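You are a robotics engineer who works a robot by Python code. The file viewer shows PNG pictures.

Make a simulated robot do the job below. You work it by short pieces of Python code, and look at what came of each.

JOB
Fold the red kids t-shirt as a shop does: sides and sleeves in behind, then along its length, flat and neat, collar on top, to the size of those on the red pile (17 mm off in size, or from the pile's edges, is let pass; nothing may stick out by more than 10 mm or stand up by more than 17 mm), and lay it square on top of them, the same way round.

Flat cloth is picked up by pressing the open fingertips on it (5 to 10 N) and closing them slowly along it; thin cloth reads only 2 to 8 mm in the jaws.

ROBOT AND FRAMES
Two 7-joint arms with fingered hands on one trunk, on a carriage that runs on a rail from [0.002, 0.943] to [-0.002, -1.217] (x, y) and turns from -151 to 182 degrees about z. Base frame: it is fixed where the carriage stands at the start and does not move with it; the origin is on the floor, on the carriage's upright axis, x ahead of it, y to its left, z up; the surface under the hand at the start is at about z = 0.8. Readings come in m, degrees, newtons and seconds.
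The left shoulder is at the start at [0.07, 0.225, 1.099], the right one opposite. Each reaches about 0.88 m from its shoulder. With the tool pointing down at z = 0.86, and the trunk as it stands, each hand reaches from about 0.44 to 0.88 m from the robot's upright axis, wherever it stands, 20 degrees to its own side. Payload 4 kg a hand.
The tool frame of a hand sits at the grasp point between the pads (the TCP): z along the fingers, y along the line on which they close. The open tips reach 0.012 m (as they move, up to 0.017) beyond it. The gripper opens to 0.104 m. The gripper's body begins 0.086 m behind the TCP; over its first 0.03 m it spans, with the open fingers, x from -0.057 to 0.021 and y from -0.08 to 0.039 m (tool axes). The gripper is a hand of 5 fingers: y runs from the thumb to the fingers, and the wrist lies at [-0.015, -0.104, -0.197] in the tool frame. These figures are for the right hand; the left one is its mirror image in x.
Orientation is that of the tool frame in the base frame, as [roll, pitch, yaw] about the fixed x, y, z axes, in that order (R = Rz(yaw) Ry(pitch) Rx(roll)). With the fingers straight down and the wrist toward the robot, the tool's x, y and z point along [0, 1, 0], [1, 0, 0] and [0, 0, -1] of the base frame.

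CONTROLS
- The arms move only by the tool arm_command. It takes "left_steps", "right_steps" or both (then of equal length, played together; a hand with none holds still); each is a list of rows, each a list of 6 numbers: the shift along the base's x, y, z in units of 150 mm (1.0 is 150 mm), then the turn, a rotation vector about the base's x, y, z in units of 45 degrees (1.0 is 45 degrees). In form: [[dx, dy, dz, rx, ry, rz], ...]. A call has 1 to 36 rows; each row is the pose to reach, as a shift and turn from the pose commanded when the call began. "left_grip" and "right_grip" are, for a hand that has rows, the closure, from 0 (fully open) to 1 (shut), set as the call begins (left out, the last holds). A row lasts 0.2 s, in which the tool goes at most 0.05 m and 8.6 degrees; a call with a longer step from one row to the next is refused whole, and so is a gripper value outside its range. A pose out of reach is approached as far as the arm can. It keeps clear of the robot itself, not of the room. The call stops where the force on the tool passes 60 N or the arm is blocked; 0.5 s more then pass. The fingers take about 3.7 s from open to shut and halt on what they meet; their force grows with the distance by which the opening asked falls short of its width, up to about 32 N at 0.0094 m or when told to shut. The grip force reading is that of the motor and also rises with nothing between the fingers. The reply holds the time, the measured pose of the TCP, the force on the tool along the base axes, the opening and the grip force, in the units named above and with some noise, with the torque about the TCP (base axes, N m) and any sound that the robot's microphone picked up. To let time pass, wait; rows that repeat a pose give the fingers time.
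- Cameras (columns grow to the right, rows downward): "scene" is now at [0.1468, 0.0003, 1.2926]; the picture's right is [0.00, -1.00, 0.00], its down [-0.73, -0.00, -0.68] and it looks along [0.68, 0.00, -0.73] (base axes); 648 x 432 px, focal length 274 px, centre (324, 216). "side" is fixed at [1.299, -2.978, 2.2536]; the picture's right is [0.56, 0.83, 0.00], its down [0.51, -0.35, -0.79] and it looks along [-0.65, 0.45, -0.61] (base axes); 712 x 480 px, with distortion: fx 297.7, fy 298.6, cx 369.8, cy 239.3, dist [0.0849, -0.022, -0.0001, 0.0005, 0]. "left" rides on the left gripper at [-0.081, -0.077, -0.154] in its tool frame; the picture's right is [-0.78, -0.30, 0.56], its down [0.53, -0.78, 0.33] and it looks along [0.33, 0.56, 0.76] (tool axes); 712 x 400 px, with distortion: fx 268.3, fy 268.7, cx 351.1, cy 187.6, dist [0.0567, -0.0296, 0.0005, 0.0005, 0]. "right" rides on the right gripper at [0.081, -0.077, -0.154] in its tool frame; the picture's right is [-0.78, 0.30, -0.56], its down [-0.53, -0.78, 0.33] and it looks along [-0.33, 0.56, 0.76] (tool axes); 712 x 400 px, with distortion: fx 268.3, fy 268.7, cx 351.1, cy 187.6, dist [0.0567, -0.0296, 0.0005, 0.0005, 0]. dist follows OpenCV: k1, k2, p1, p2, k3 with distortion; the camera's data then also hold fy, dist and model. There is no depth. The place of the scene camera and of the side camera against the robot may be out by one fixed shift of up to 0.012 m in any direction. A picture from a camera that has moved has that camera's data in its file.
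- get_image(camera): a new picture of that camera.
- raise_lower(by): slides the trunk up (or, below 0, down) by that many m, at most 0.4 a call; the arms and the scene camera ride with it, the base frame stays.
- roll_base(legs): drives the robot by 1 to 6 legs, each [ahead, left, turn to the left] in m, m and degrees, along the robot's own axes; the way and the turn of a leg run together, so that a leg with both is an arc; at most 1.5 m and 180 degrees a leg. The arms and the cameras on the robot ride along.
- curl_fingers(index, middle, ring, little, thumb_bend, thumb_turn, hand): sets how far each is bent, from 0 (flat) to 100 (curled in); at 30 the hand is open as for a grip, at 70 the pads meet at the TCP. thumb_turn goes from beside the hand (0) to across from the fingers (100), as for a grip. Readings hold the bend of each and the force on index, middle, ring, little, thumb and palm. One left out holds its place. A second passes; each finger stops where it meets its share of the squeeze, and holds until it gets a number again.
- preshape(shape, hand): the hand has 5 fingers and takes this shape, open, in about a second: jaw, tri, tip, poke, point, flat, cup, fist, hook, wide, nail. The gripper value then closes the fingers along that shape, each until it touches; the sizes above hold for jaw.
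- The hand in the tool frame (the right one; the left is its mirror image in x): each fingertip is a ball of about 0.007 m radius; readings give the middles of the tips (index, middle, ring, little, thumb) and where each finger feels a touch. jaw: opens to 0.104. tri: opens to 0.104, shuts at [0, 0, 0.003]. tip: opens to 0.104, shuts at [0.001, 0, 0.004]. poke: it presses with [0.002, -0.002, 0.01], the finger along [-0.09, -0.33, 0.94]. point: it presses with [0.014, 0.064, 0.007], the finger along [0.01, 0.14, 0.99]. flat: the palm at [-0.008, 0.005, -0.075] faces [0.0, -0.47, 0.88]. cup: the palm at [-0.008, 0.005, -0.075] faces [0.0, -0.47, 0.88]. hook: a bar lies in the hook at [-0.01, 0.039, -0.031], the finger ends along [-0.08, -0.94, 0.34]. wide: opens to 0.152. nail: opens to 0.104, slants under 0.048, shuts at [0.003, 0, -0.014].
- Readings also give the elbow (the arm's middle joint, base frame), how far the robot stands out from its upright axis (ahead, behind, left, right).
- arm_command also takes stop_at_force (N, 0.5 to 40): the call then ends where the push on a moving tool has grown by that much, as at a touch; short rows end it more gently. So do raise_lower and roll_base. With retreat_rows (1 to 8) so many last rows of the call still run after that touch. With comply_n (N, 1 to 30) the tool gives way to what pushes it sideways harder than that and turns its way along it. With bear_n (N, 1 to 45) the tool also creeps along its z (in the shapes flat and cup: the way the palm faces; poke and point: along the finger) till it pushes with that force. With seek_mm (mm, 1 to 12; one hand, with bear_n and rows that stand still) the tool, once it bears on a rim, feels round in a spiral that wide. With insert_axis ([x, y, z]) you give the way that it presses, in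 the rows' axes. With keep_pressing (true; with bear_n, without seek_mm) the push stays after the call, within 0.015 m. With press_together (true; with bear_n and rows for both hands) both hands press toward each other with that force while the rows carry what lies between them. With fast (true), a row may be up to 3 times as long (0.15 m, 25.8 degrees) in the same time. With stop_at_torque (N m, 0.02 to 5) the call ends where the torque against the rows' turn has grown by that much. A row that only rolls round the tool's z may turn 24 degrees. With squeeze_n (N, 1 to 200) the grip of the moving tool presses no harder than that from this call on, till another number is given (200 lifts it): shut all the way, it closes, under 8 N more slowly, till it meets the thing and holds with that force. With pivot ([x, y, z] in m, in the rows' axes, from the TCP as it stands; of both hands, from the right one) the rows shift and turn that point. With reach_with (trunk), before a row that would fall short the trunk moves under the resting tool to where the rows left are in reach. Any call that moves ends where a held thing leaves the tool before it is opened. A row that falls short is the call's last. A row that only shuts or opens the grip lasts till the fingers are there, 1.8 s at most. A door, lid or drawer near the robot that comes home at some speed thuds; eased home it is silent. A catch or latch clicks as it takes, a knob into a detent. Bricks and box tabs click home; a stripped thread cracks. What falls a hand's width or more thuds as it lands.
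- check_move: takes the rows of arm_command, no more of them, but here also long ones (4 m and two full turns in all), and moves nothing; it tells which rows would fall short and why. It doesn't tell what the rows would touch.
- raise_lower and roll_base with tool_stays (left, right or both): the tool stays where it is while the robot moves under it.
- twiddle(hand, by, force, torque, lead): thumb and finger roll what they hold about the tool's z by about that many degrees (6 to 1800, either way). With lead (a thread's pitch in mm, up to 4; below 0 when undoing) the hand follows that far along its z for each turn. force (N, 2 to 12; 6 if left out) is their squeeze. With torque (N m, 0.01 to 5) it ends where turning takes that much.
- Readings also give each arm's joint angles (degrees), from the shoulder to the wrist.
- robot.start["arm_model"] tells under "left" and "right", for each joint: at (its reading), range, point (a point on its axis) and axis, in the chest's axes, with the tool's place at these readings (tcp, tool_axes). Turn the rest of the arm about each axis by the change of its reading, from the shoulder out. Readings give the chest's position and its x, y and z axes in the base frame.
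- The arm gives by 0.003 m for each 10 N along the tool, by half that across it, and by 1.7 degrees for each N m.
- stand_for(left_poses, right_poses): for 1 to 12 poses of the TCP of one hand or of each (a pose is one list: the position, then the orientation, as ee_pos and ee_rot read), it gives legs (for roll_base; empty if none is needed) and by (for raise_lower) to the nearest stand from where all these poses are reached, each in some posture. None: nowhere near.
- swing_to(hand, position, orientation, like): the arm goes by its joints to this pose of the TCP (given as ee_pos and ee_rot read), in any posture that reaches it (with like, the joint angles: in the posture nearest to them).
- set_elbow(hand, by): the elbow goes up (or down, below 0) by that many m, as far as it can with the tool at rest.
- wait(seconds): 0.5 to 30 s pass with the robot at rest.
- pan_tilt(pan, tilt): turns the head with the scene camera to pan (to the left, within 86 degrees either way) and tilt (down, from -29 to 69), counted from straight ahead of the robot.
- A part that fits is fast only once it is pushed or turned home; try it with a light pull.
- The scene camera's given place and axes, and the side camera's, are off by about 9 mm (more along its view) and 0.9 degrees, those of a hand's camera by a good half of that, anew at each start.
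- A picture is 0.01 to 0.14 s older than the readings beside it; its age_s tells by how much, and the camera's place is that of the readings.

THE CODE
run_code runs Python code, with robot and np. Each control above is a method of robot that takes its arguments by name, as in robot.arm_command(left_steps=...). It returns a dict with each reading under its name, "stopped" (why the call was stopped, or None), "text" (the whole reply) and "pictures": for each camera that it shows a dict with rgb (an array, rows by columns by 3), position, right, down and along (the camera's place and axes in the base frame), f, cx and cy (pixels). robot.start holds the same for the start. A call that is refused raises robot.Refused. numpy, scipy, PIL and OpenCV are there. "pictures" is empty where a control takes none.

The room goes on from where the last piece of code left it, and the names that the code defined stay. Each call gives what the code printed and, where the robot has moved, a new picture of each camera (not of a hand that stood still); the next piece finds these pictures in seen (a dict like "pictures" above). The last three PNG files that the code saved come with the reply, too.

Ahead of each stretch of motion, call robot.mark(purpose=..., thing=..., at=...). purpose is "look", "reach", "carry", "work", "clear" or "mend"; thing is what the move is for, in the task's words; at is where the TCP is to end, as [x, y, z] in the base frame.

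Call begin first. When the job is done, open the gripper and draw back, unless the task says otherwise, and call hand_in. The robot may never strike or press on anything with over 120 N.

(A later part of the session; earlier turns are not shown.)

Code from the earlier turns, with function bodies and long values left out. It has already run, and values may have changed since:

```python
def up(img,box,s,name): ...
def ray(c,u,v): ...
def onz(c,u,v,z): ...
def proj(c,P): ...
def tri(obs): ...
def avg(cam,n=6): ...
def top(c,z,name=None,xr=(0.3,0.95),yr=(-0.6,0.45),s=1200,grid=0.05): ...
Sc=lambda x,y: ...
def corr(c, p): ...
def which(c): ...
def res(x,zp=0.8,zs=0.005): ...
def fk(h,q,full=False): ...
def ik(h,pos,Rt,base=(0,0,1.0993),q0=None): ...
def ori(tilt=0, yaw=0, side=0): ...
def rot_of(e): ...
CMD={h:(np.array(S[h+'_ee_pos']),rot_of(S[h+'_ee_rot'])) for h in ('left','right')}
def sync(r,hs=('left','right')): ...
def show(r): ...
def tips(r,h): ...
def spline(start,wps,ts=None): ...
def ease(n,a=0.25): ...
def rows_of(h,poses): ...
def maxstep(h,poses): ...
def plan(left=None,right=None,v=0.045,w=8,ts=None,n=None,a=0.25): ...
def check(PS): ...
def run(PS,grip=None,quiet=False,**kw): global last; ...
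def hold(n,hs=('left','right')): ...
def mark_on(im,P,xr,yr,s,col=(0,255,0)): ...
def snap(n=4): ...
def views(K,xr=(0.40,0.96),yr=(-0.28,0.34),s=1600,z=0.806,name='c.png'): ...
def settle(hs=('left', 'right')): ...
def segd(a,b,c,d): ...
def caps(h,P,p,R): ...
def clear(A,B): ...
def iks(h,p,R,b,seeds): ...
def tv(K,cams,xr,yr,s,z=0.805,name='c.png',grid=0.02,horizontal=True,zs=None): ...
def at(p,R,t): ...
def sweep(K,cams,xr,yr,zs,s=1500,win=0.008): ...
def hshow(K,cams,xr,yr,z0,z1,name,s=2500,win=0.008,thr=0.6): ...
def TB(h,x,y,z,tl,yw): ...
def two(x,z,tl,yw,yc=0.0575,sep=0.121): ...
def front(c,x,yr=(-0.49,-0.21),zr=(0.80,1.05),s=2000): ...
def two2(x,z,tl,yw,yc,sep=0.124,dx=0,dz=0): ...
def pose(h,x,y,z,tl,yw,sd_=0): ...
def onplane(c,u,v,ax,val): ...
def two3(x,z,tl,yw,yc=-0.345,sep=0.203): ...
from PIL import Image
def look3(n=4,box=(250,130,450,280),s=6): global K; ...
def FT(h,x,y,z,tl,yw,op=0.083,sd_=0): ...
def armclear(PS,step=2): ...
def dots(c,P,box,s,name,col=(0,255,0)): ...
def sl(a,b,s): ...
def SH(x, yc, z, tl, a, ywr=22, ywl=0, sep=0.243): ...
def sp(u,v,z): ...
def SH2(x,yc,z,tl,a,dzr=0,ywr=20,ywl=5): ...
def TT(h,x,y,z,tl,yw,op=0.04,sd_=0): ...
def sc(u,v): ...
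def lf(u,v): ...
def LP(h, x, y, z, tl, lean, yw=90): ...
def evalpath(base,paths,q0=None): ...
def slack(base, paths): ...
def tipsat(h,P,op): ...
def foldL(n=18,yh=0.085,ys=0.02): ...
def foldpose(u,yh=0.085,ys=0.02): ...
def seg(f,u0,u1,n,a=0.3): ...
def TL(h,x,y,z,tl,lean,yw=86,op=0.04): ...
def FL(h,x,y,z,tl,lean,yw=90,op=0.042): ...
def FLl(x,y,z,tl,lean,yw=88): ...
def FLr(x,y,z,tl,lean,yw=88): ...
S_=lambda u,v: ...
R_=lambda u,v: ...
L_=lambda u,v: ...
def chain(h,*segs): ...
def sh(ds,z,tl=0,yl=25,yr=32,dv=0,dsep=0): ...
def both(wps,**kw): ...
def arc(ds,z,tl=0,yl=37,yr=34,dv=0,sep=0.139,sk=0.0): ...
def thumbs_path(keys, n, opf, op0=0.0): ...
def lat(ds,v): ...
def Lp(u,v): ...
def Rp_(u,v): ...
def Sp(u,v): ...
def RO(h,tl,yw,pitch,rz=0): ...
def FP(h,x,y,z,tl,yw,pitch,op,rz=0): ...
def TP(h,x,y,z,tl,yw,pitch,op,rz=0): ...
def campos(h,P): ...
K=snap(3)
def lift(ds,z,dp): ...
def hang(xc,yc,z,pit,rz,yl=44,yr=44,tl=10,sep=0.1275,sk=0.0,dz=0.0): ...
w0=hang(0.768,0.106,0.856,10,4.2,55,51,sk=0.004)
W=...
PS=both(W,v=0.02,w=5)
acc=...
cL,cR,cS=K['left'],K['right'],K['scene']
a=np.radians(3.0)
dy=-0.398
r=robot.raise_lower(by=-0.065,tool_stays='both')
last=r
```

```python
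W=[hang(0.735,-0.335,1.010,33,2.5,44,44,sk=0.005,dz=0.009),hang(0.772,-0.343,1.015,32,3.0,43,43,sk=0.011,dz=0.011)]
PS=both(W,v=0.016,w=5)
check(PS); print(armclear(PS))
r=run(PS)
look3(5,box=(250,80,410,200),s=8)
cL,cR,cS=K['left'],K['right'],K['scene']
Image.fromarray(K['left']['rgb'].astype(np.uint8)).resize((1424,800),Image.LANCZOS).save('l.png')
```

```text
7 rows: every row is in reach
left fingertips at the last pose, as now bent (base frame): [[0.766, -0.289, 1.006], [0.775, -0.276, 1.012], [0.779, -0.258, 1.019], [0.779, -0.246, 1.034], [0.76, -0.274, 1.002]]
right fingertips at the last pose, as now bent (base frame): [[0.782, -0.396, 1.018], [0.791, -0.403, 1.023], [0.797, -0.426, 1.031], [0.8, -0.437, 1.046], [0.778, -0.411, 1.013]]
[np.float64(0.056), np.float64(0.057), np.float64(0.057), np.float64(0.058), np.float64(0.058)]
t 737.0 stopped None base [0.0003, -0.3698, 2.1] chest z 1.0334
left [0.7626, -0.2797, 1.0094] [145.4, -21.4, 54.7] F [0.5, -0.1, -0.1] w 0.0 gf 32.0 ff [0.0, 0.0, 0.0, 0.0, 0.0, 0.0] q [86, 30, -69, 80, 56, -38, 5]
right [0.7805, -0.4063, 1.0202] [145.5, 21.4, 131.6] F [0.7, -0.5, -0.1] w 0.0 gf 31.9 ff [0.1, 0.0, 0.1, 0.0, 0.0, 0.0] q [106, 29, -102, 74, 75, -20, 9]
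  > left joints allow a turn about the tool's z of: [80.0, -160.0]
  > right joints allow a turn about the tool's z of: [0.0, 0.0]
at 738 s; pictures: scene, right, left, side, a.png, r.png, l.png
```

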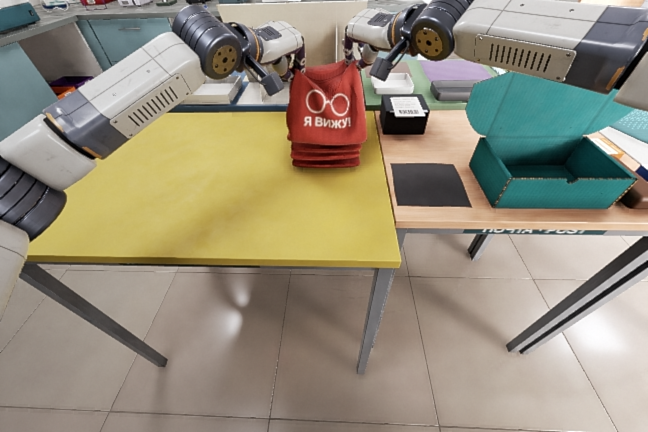

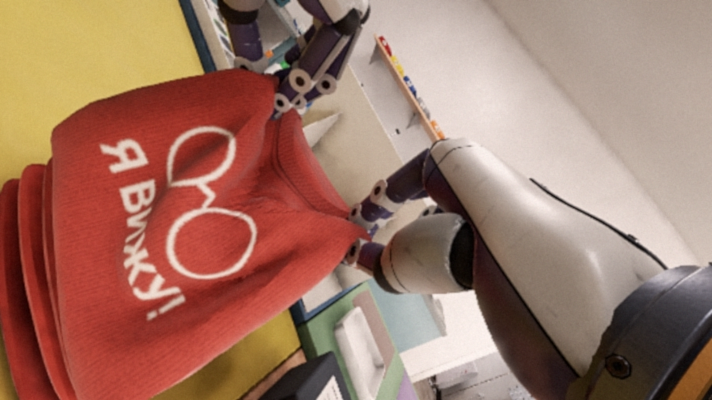

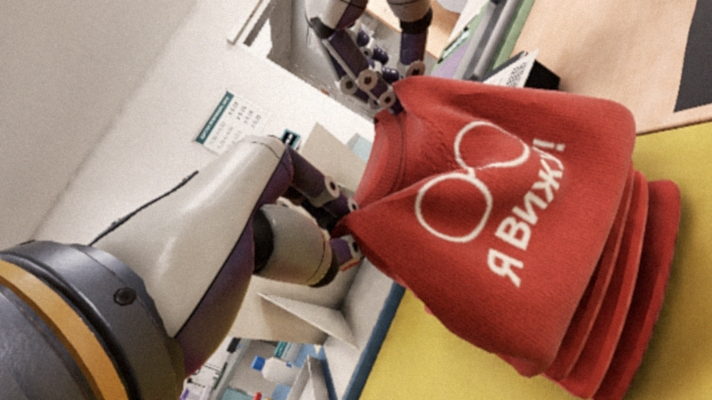

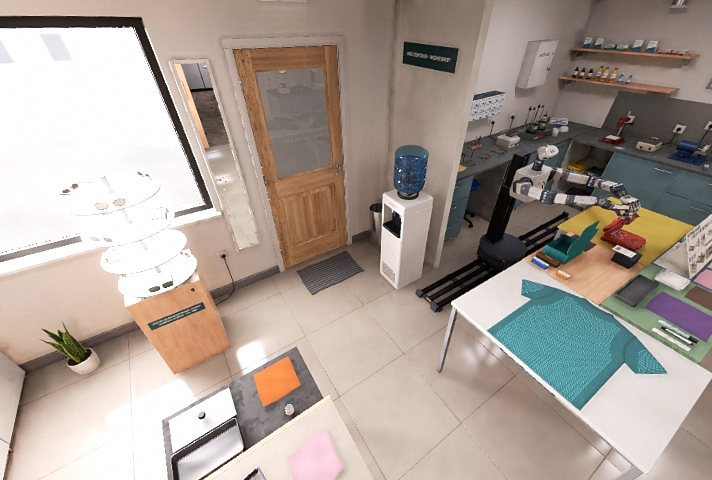

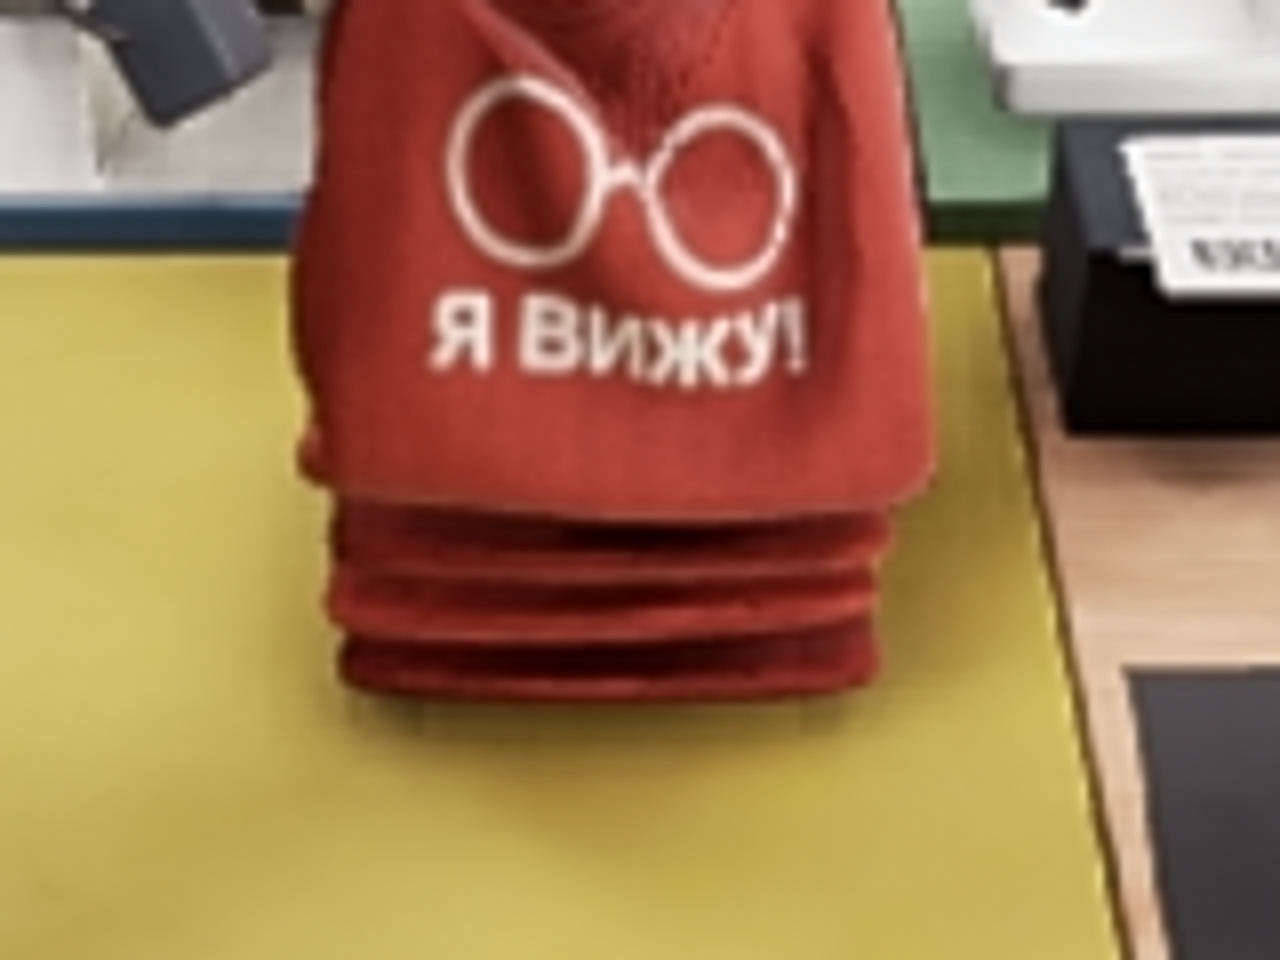

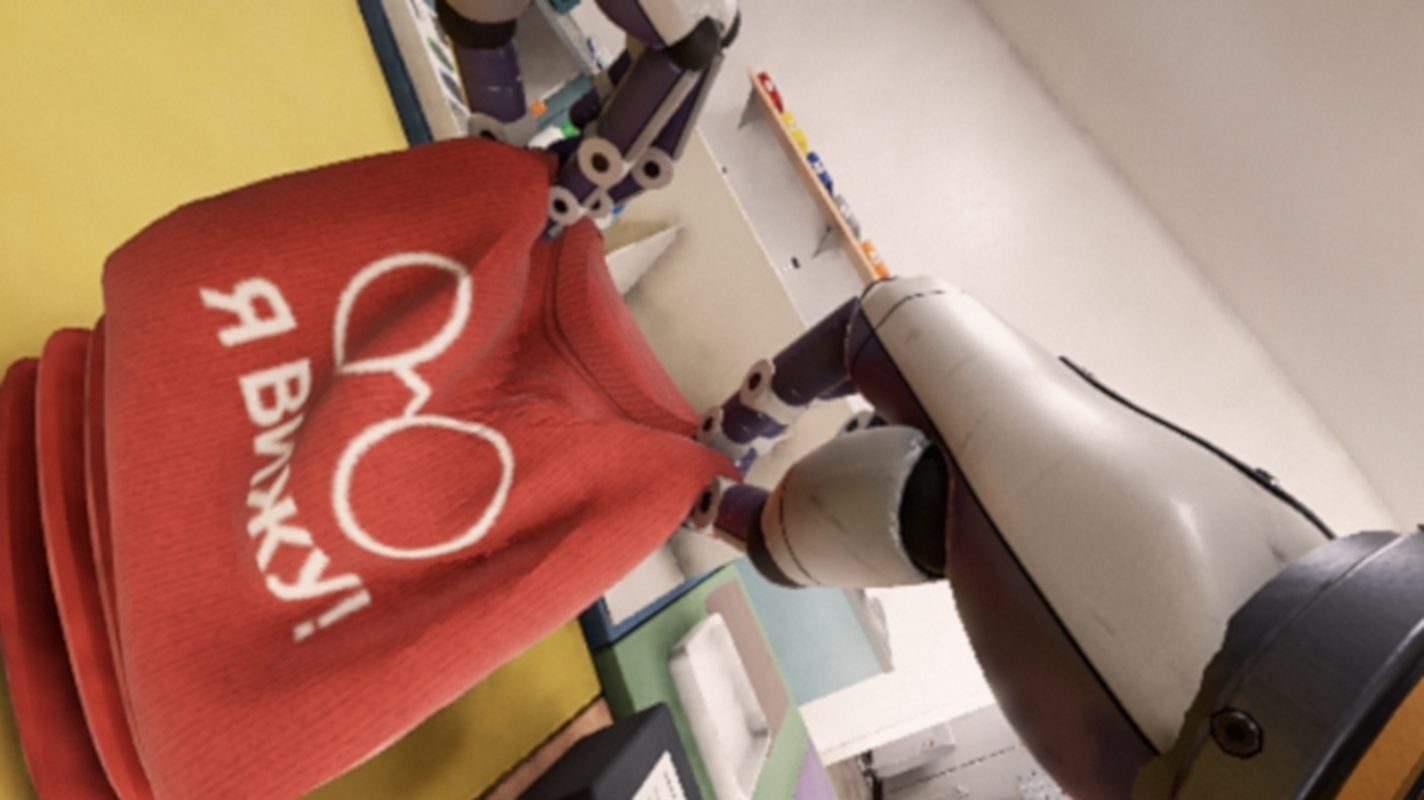

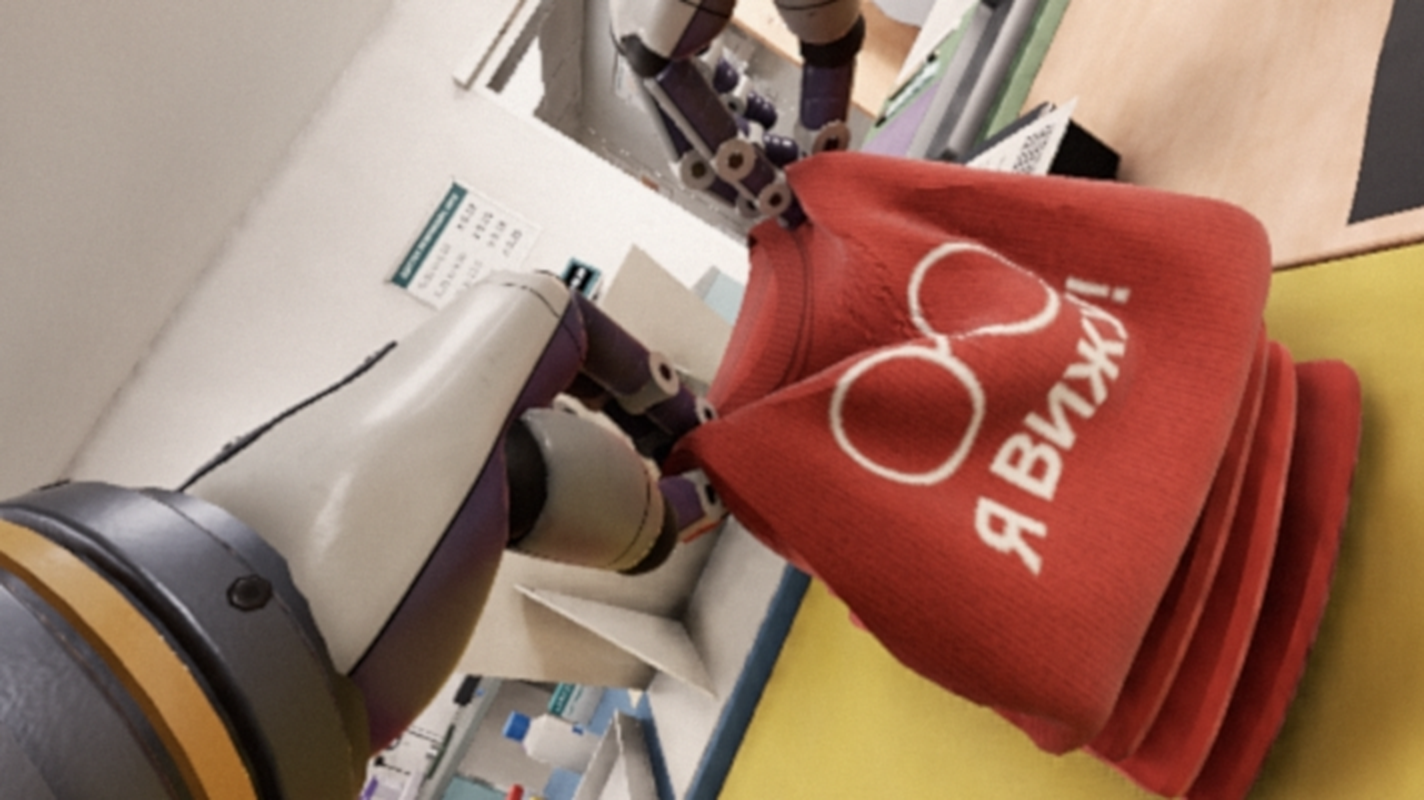

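```python
def S8(u,v): return (cS,250+u/8,80+v/8)
for k,o in {'our L':[S8(315,472),(cL,1070/2,745/2),(cR,108/2,264/2)],'our R':[S8(922,482),(cL,1262/2,238/2)],
            'pile2 L':[S8(335,603),(cL,1172/2,793/2),(cR,48/2,337/2)],'pile2 R':[S8(875,603),(cL,1290/2,355/2)],
            'pile3 L':[S8(345,675),(cR,12/2,368/2)],'pile3 R':[S8(872,675),(cL,1355/2,372/2)],
            'pile1 L':[S8(338,545),(cL,1122/2,757/2),(cR,93/2,333/2)],'pile1 R':[S8(885,540),(cL,1266/2,332/2)]}.items():
    P,e=tri(o); print(k,np.round(P,3),[x.tolist() for x in e])
# mid-line silhouettes: intersect the scene and left tangent rays in the plane y=-0.345
def edge_x(c,pts,y=-0.345):
    out=[]
    for u,v in pts:
        o,d=ray(c,u,v); out.append((o,d))
    return out
print(np.round(cL['position'],3),np.round(cR['position'],3),np.round(cS['position'],3))
for nm,zz in (('a',0.88),('b',0.85)):
    tv(K,['left','right'],(0.66,0.78),(-0.46,-0.23),3400,z=zz,name=nm+'.png',grid=0.01)
```

```text
our L [ 0.711 -0.261  0.886] [[-0.6, 0.8], [1.1, -4.3], [2.9, -2.0]]
our R [ 0.706 -0.437  0.885] [[-0.5, 0.8], [-2.5, -2.2]]
pile2 L [ 0.717 -0.261  0.838] [[-0.7, 0.7], [-2.7, -6.2], [-1.1, -1.4]]
pile2 R [ 0.727 -0.427  0.829] [[-1.1, 1.3], [-3.7, -4.4]]
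pile3 L [ 0.718 -0.262  0.813] [[-0.3, -0.3], [-1.0, 1.2]]
pile3 R [ 0.715 -0.427  0.812] [[-0.9, 0.9], [-2.7, -3.5]]
pile1 L [ 0.724 -0.264  0.852] [[-0.2, 1.4], [-2.3, -6.3], [1.3, -3.6]]
pile1 R [ 0.724 -0.427  0.851] [[-1.8, 2.1], [-6.3, -7.1]]
[ 0.574 -0.277  1.059] [ 0.598 -0.427  1.069] [ 0.146 -0.368  1.221]
at 738 s; pictures: a.png, b.png
```

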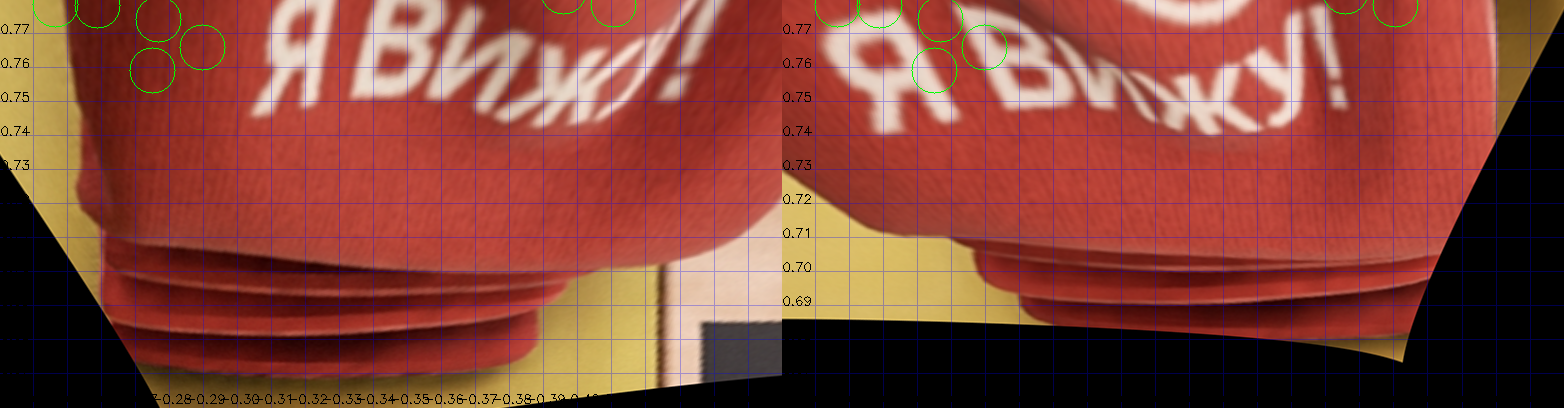

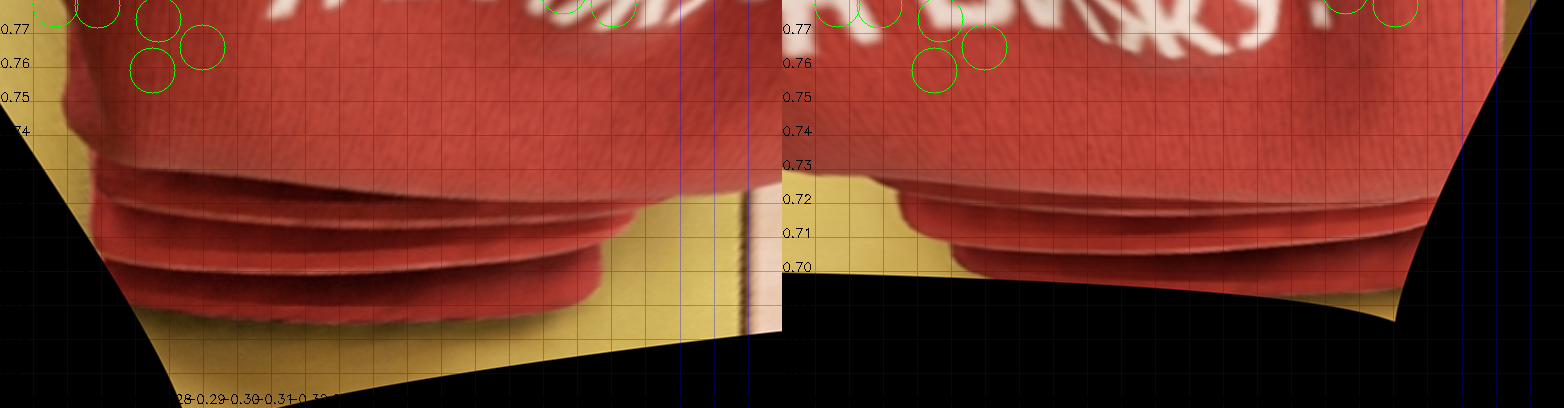

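```python
W=[hang(0.788,-0.340,0.997,32,3.0,43,43,sk=0.013,dz=0.011),hang(0.820,-0.340,0.973,32,3.0,42,42,sk=0.014,dz=0.009),hang(0.850,-0.339,0.935,31,3.0,42,42,sk=0.015,dz=0.005)]
Wf=[hang(0.866,-0.339,0.905,30,3.0,42,42,sk=0.015,dz=0.002),hang(0.871,-0.339,0.882,29,3.0,42,42,sk=0.015)]
PS=both(W,v=0.013,w=5)
c=dict(CMD); CMD.update(W[-1]); P2=both(Wf,v=0.012); CMD.update(c)
check({h:PS[h]+P2[h] for h in PS}); print([np.round(campos(h,Wf[-1][h]),3) for h in PS])
r=run(PS)
look3(5,box=(260,80,400,185),s=9)
tv(K,['left','right'],(0.66,0.90),(-0.46,-0.23),3000,z=0.868,name='c.png',grid=0.01)
up(K['scene']['rgb'],(260,80,400,185),9,'a.png')
Image.fromarray(np.hstack([K['left']['rgb'],K['right']['rgb']]).astype(np.uint8)).save('l.png')
```

```text
19 rows: every row is in reach
left fingertips at the last pose, as now bent (base frame): [[0.863, -0.285, 0.878], [0.872, -0.272, 0.884], [0.876, -0.254, 0.89], [0.877, -0.242, 0.906], [0.857, -0.27, 0.875]]
right fingertips at the last pose, as now bent (base frame): [[0.883, -0.392, 0.879], [0.892, -0.399, 0.884], [0.899, -0.422, 0.891], [0.902, -0.433, 0.906], [0.879, -0.406, 0.874]]
[array([ 0.679, -0.277,  0.94 ]), array([ 0.701, -0.42 ,  0.94 ])]
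t 740.4 stopped None base [0.0003, -0.3698, 2.1] chest z 1.0317
left [0.839, -0.2751, 0.9321] [145.4, -20.1, 55.5] F [0.6, -0.2, -0.1] w 0.0 gf 32.4 ff [0.0, 0.0, 0.1, 0.0, 0.1, 0.0] q [82, 20, -72, 55, 68, -26, -14]
right [0.8601, -0.402, 0.9374] [145.6, 20.3, 130.6] F [0.9, -0.8, 0.1] w 0.0 gf 31.7 ff [0.0, 0.1, 0.1, 0.0, 0.1, 0.0] q [91, 17, -90, 45, 101, -18, -32]
  > left joints allow a turn about the tool's z of: [0.0, 0.0]
  > right joints allow a turn about the tool's z of: [0.0, 0.0]
at 741 s; pictures: scene, right, left, side, c.png, a.png, l.png
```

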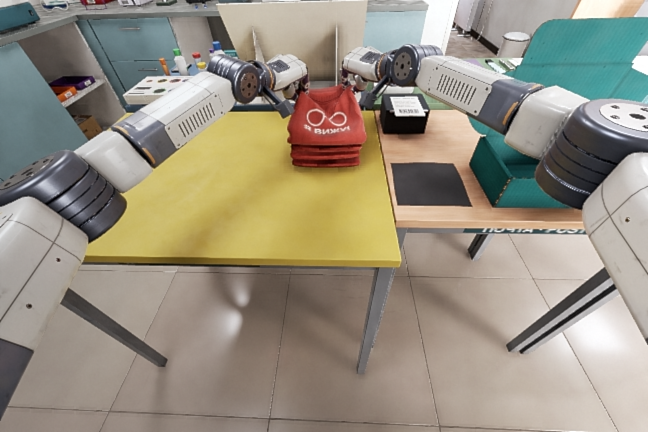

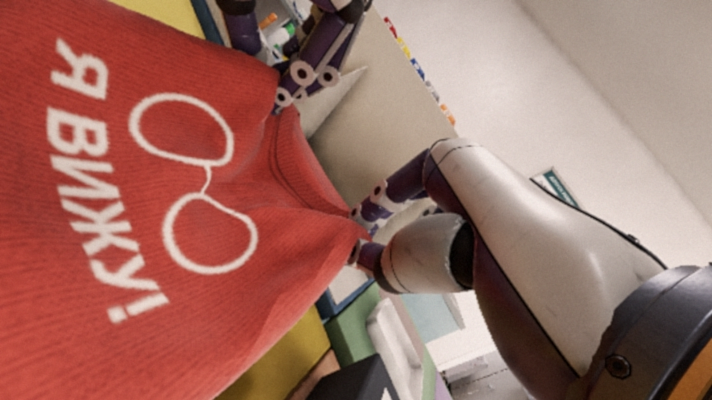

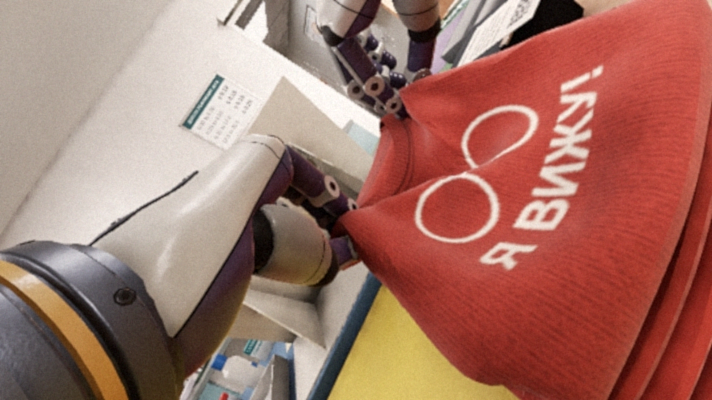

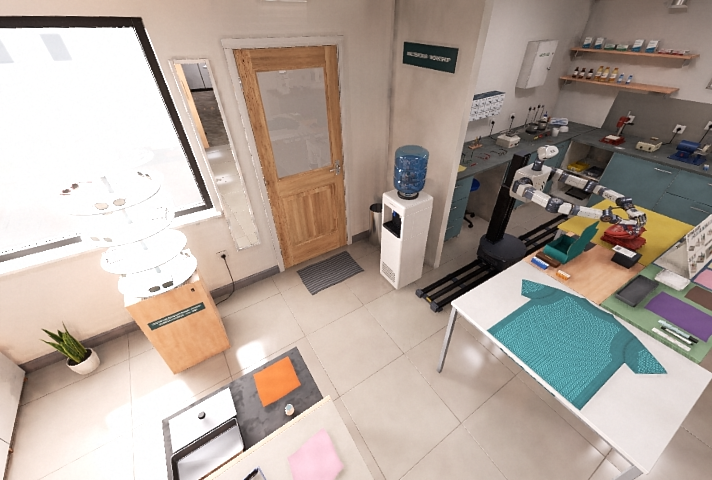

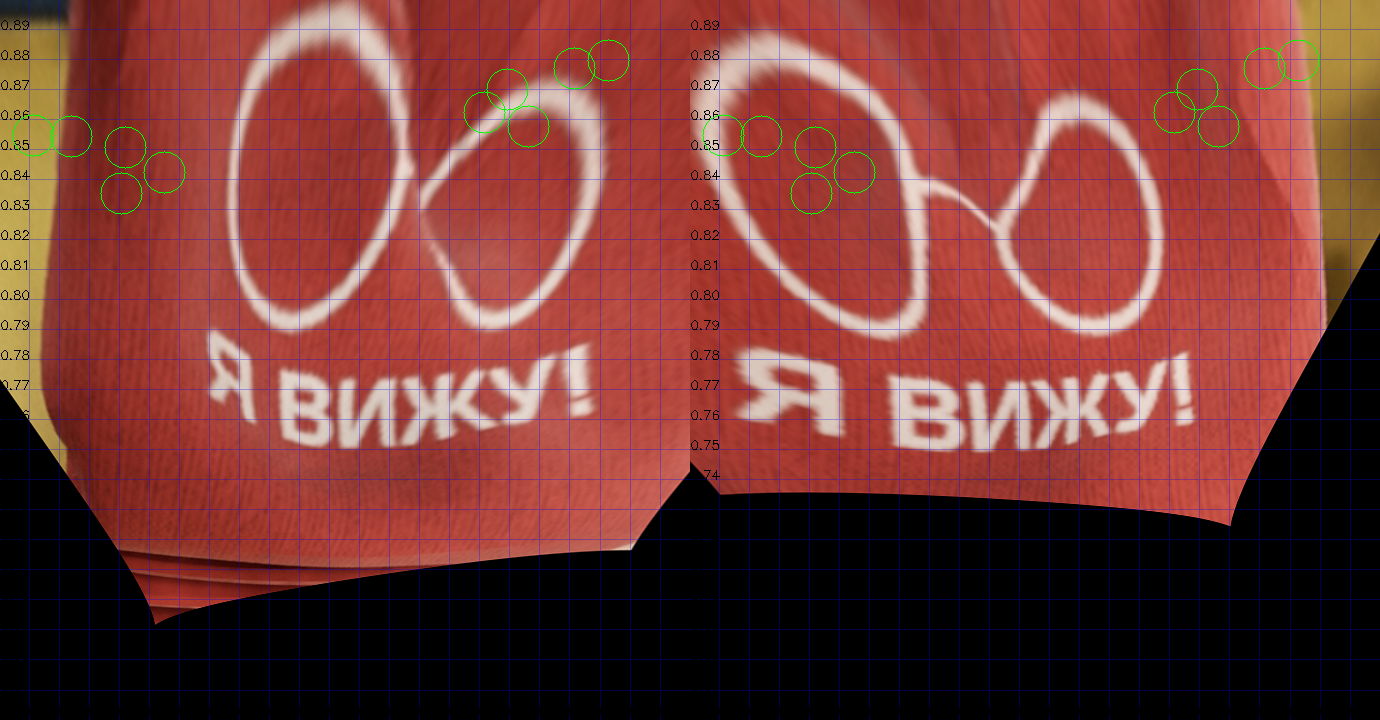

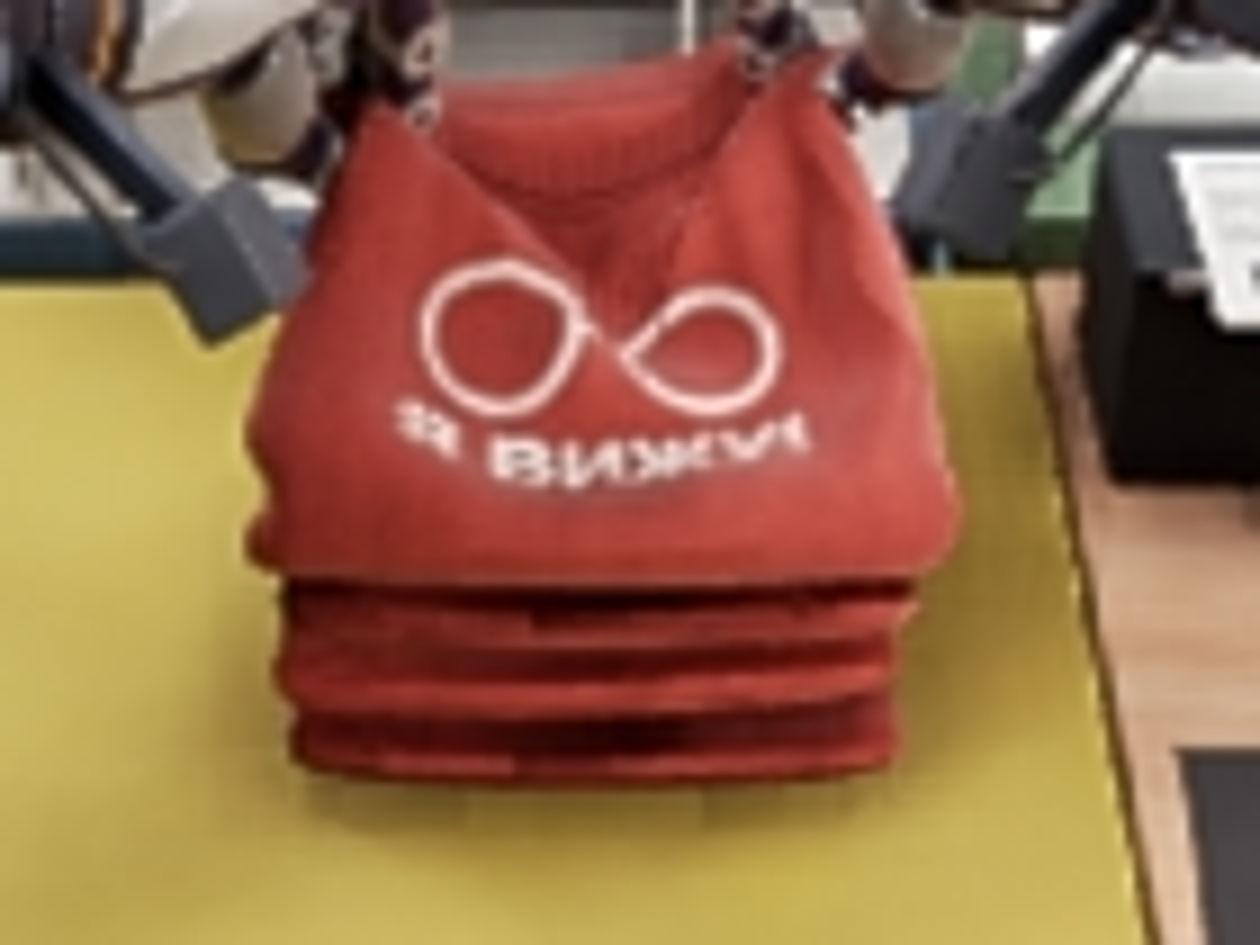

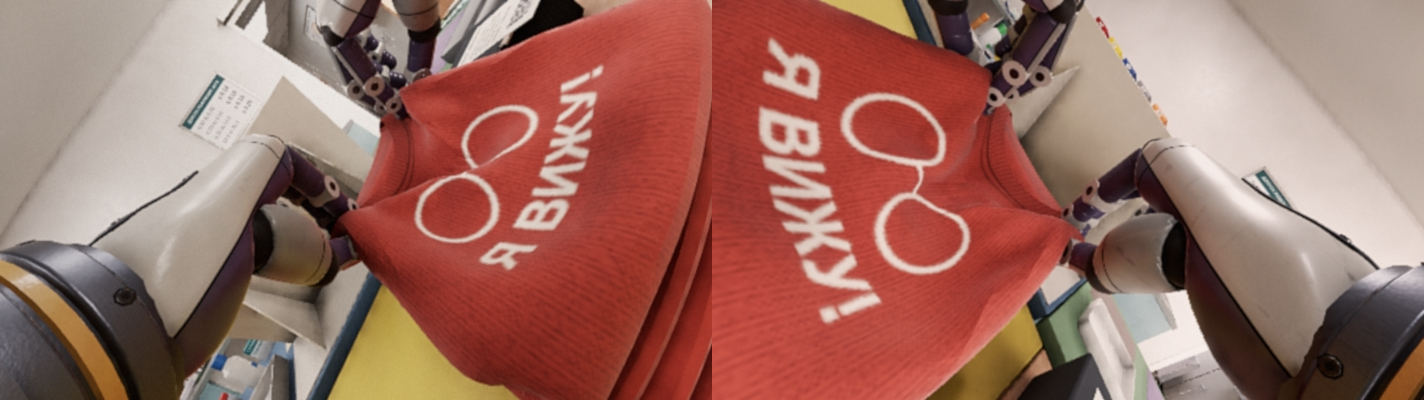

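```python
import inspect
robot.mark(purpose="carry",thing="folded red t-shirt onto the red pile",at=[0.86,-0.276,0.884])
Wf=[hang(0.866,-0.339,0.905,30,3.0,42,42,sk=0.015,dz=0.002),hang(0.871,-0.339,0.885,29,3.0,42,42,sk=0.015)]
PS=both(Wf,v=0.012)
r=run(PS)
look3(4,(260,80,400,185),8)
```

```text
t 743.1 stopped None base [0.0003, -0.3698, 2.1] chest z 1.0317
left [0.8598, -0.275, 0.8848] [147.4, -19.0, 54.9] F [0.5, 0.2, 2.0] w 0.0 gf 32.0 ff [0.0, 0.0, 0.0, 0.1, 0.1, 0.1] q [79, 14, -70, 43, 80, -24, -30]
right [0.8809, -0.402, 0.8864] [147.4, 19.3, 131.2] F [1.0, -1.0, 2.6] w 0.0 gf 32.0 ff [0.0, 0.1, 0.1, 0.0, 0.0, 0.0] q [84, 8, -76, 28, 109, -23, -56]
  > left joints allow a turn about the tool's z of: [0.0, 0.0]
  > right joints allow a turn about the tool's z of: [0.0, 0.0]
at 743 s; pictures: scene, right, left, side, a.png, l.png, r.png
```

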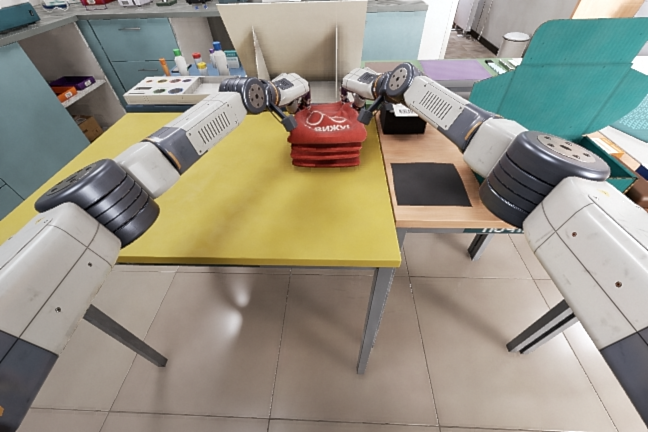

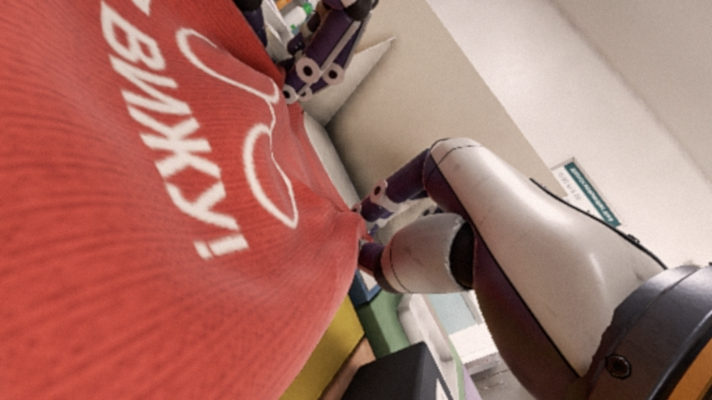

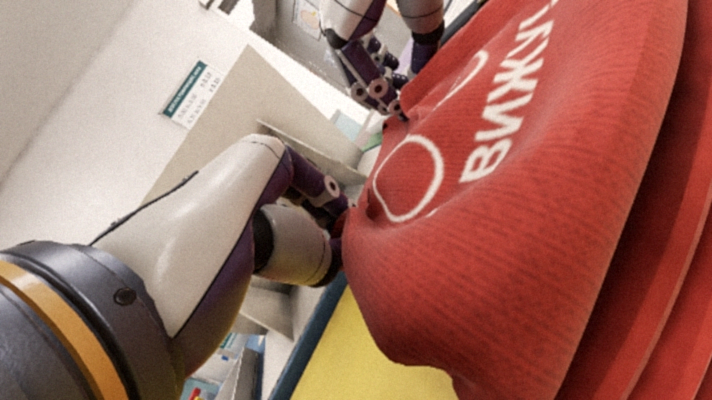

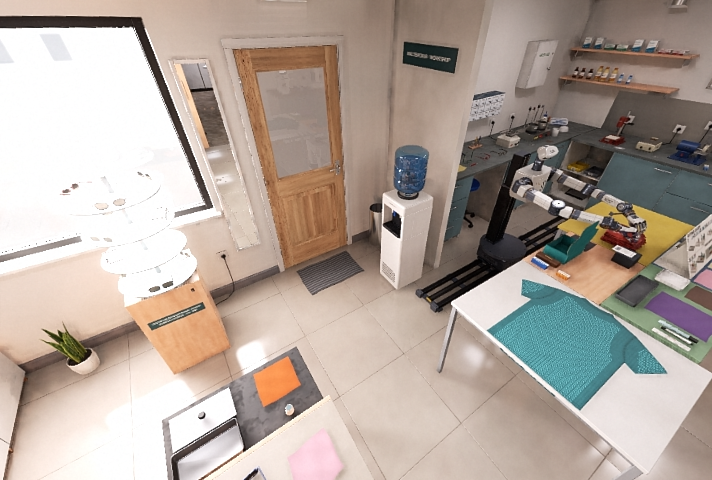

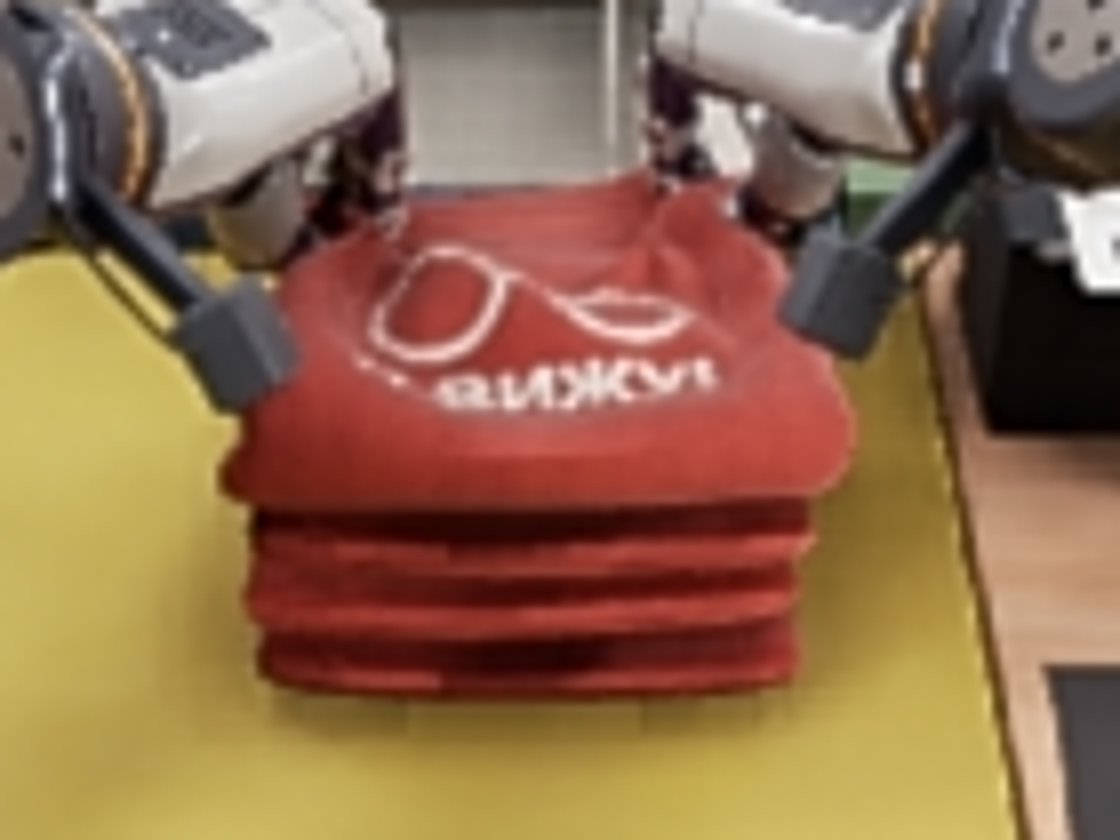

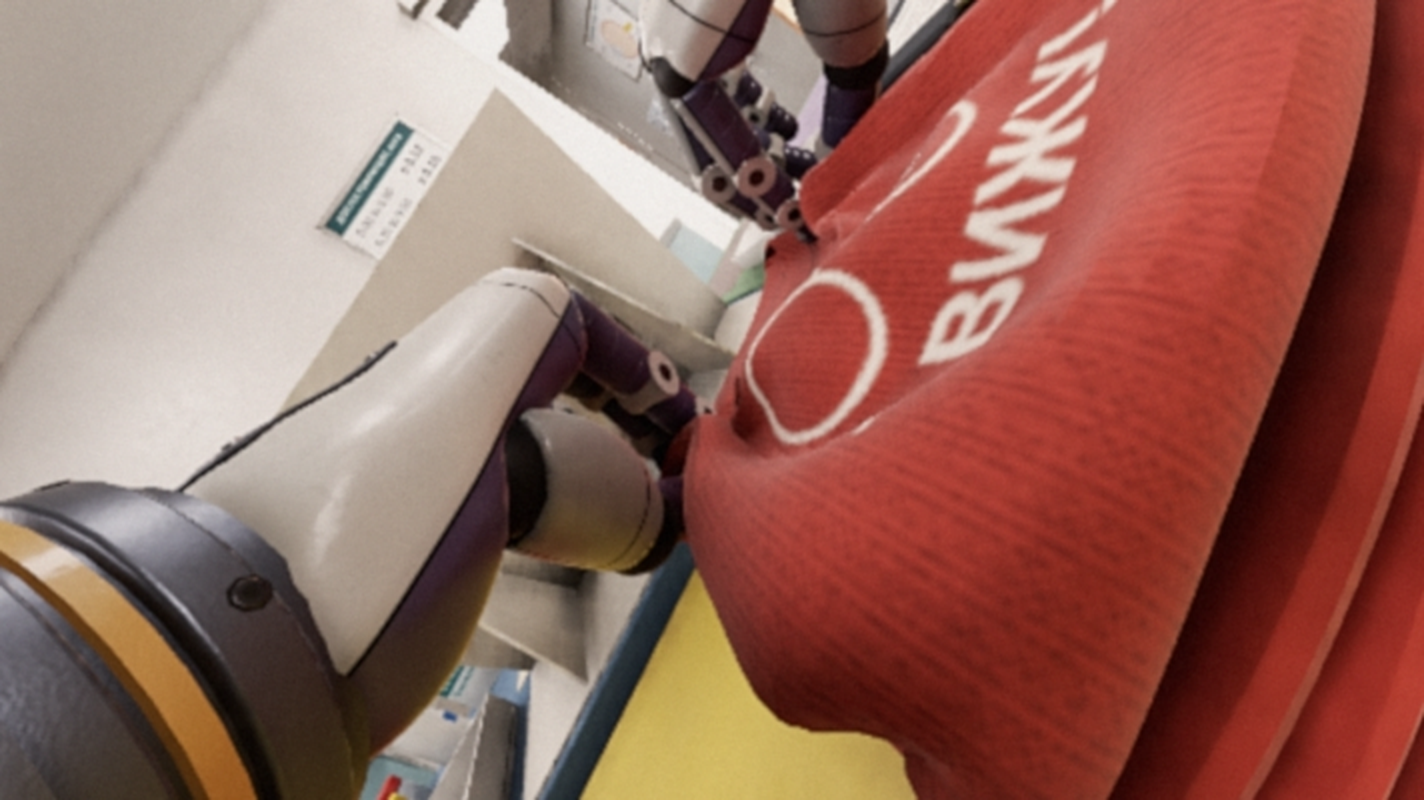

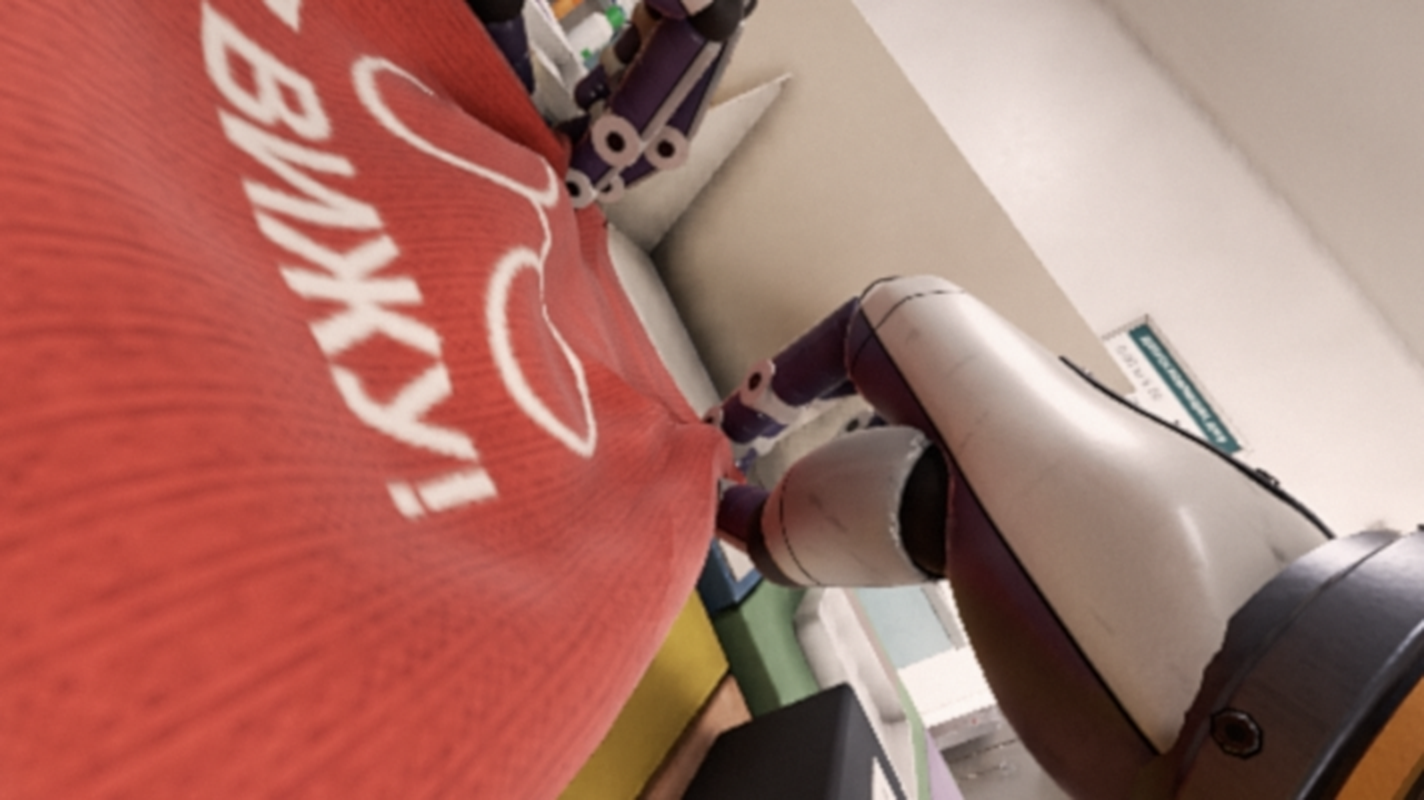

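```python
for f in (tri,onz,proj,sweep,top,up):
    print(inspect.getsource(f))
Z,Q=hshow(K,['right','left'],(0.69,0.95),(-0.46,-0.22),0.85,0.93,'h.png',s=2500,win=0.008,thr=0.5)
up(K['side']['rgb'],(595,200,665,260),14,'s.png')
for h in ('left','right'): print(h, tips(last,h).round(3), K[h]['position'])
```

```text
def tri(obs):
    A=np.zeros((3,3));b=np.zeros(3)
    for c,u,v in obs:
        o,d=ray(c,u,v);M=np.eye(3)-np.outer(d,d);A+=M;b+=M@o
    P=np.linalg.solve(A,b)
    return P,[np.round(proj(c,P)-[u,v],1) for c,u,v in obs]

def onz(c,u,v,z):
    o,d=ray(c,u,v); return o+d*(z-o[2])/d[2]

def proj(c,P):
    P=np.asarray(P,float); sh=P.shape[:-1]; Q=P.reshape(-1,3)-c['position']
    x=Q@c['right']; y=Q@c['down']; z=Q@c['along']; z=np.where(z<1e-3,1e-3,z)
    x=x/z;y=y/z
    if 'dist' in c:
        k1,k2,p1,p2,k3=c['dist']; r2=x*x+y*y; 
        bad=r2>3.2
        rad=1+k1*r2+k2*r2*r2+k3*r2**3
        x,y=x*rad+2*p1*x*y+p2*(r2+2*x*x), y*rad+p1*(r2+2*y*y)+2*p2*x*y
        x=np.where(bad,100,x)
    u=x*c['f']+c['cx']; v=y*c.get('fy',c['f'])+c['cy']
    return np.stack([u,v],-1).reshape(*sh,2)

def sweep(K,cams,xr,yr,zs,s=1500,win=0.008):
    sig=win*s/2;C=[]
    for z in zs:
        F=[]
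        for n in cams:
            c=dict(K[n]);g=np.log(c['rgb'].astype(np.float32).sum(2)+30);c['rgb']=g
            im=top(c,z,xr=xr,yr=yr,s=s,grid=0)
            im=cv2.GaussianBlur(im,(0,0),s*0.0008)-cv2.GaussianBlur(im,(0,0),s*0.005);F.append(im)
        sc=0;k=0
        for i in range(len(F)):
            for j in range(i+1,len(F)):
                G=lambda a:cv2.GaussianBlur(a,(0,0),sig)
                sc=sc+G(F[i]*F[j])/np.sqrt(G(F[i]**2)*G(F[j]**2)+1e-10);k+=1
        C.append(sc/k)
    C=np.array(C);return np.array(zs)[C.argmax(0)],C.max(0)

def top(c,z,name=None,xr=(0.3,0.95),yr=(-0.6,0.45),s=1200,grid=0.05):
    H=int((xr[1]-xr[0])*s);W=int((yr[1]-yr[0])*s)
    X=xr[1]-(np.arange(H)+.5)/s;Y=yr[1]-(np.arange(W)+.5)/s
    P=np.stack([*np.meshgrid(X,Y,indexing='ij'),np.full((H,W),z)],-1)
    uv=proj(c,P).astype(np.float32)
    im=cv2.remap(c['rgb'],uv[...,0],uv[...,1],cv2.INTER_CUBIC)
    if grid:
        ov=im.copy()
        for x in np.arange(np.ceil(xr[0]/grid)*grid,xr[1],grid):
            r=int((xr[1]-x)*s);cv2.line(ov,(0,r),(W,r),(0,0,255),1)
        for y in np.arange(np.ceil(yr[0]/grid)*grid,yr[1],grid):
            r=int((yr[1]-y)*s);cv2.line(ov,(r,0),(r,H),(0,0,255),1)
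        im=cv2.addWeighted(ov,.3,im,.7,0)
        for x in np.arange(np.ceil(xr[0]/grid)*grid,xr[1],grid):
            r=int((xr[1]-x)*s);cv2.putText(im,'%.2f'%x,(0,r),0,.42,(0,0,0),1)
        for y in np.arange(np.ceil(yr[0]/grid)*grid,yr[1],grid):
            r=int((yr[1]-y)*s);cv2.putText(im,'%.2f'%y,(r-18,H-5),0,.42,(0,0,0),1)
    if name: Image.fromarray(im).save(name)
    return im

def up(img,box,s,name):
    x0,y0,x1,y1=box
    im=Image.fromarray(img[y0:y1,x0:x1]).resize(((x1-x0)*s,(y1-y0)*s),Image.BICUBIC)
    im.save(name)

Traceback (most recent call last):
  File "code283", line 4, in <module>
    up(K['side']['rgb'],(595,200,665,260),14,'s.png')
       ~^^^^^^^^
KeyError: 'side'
at 743 s; pictures: h.png
```

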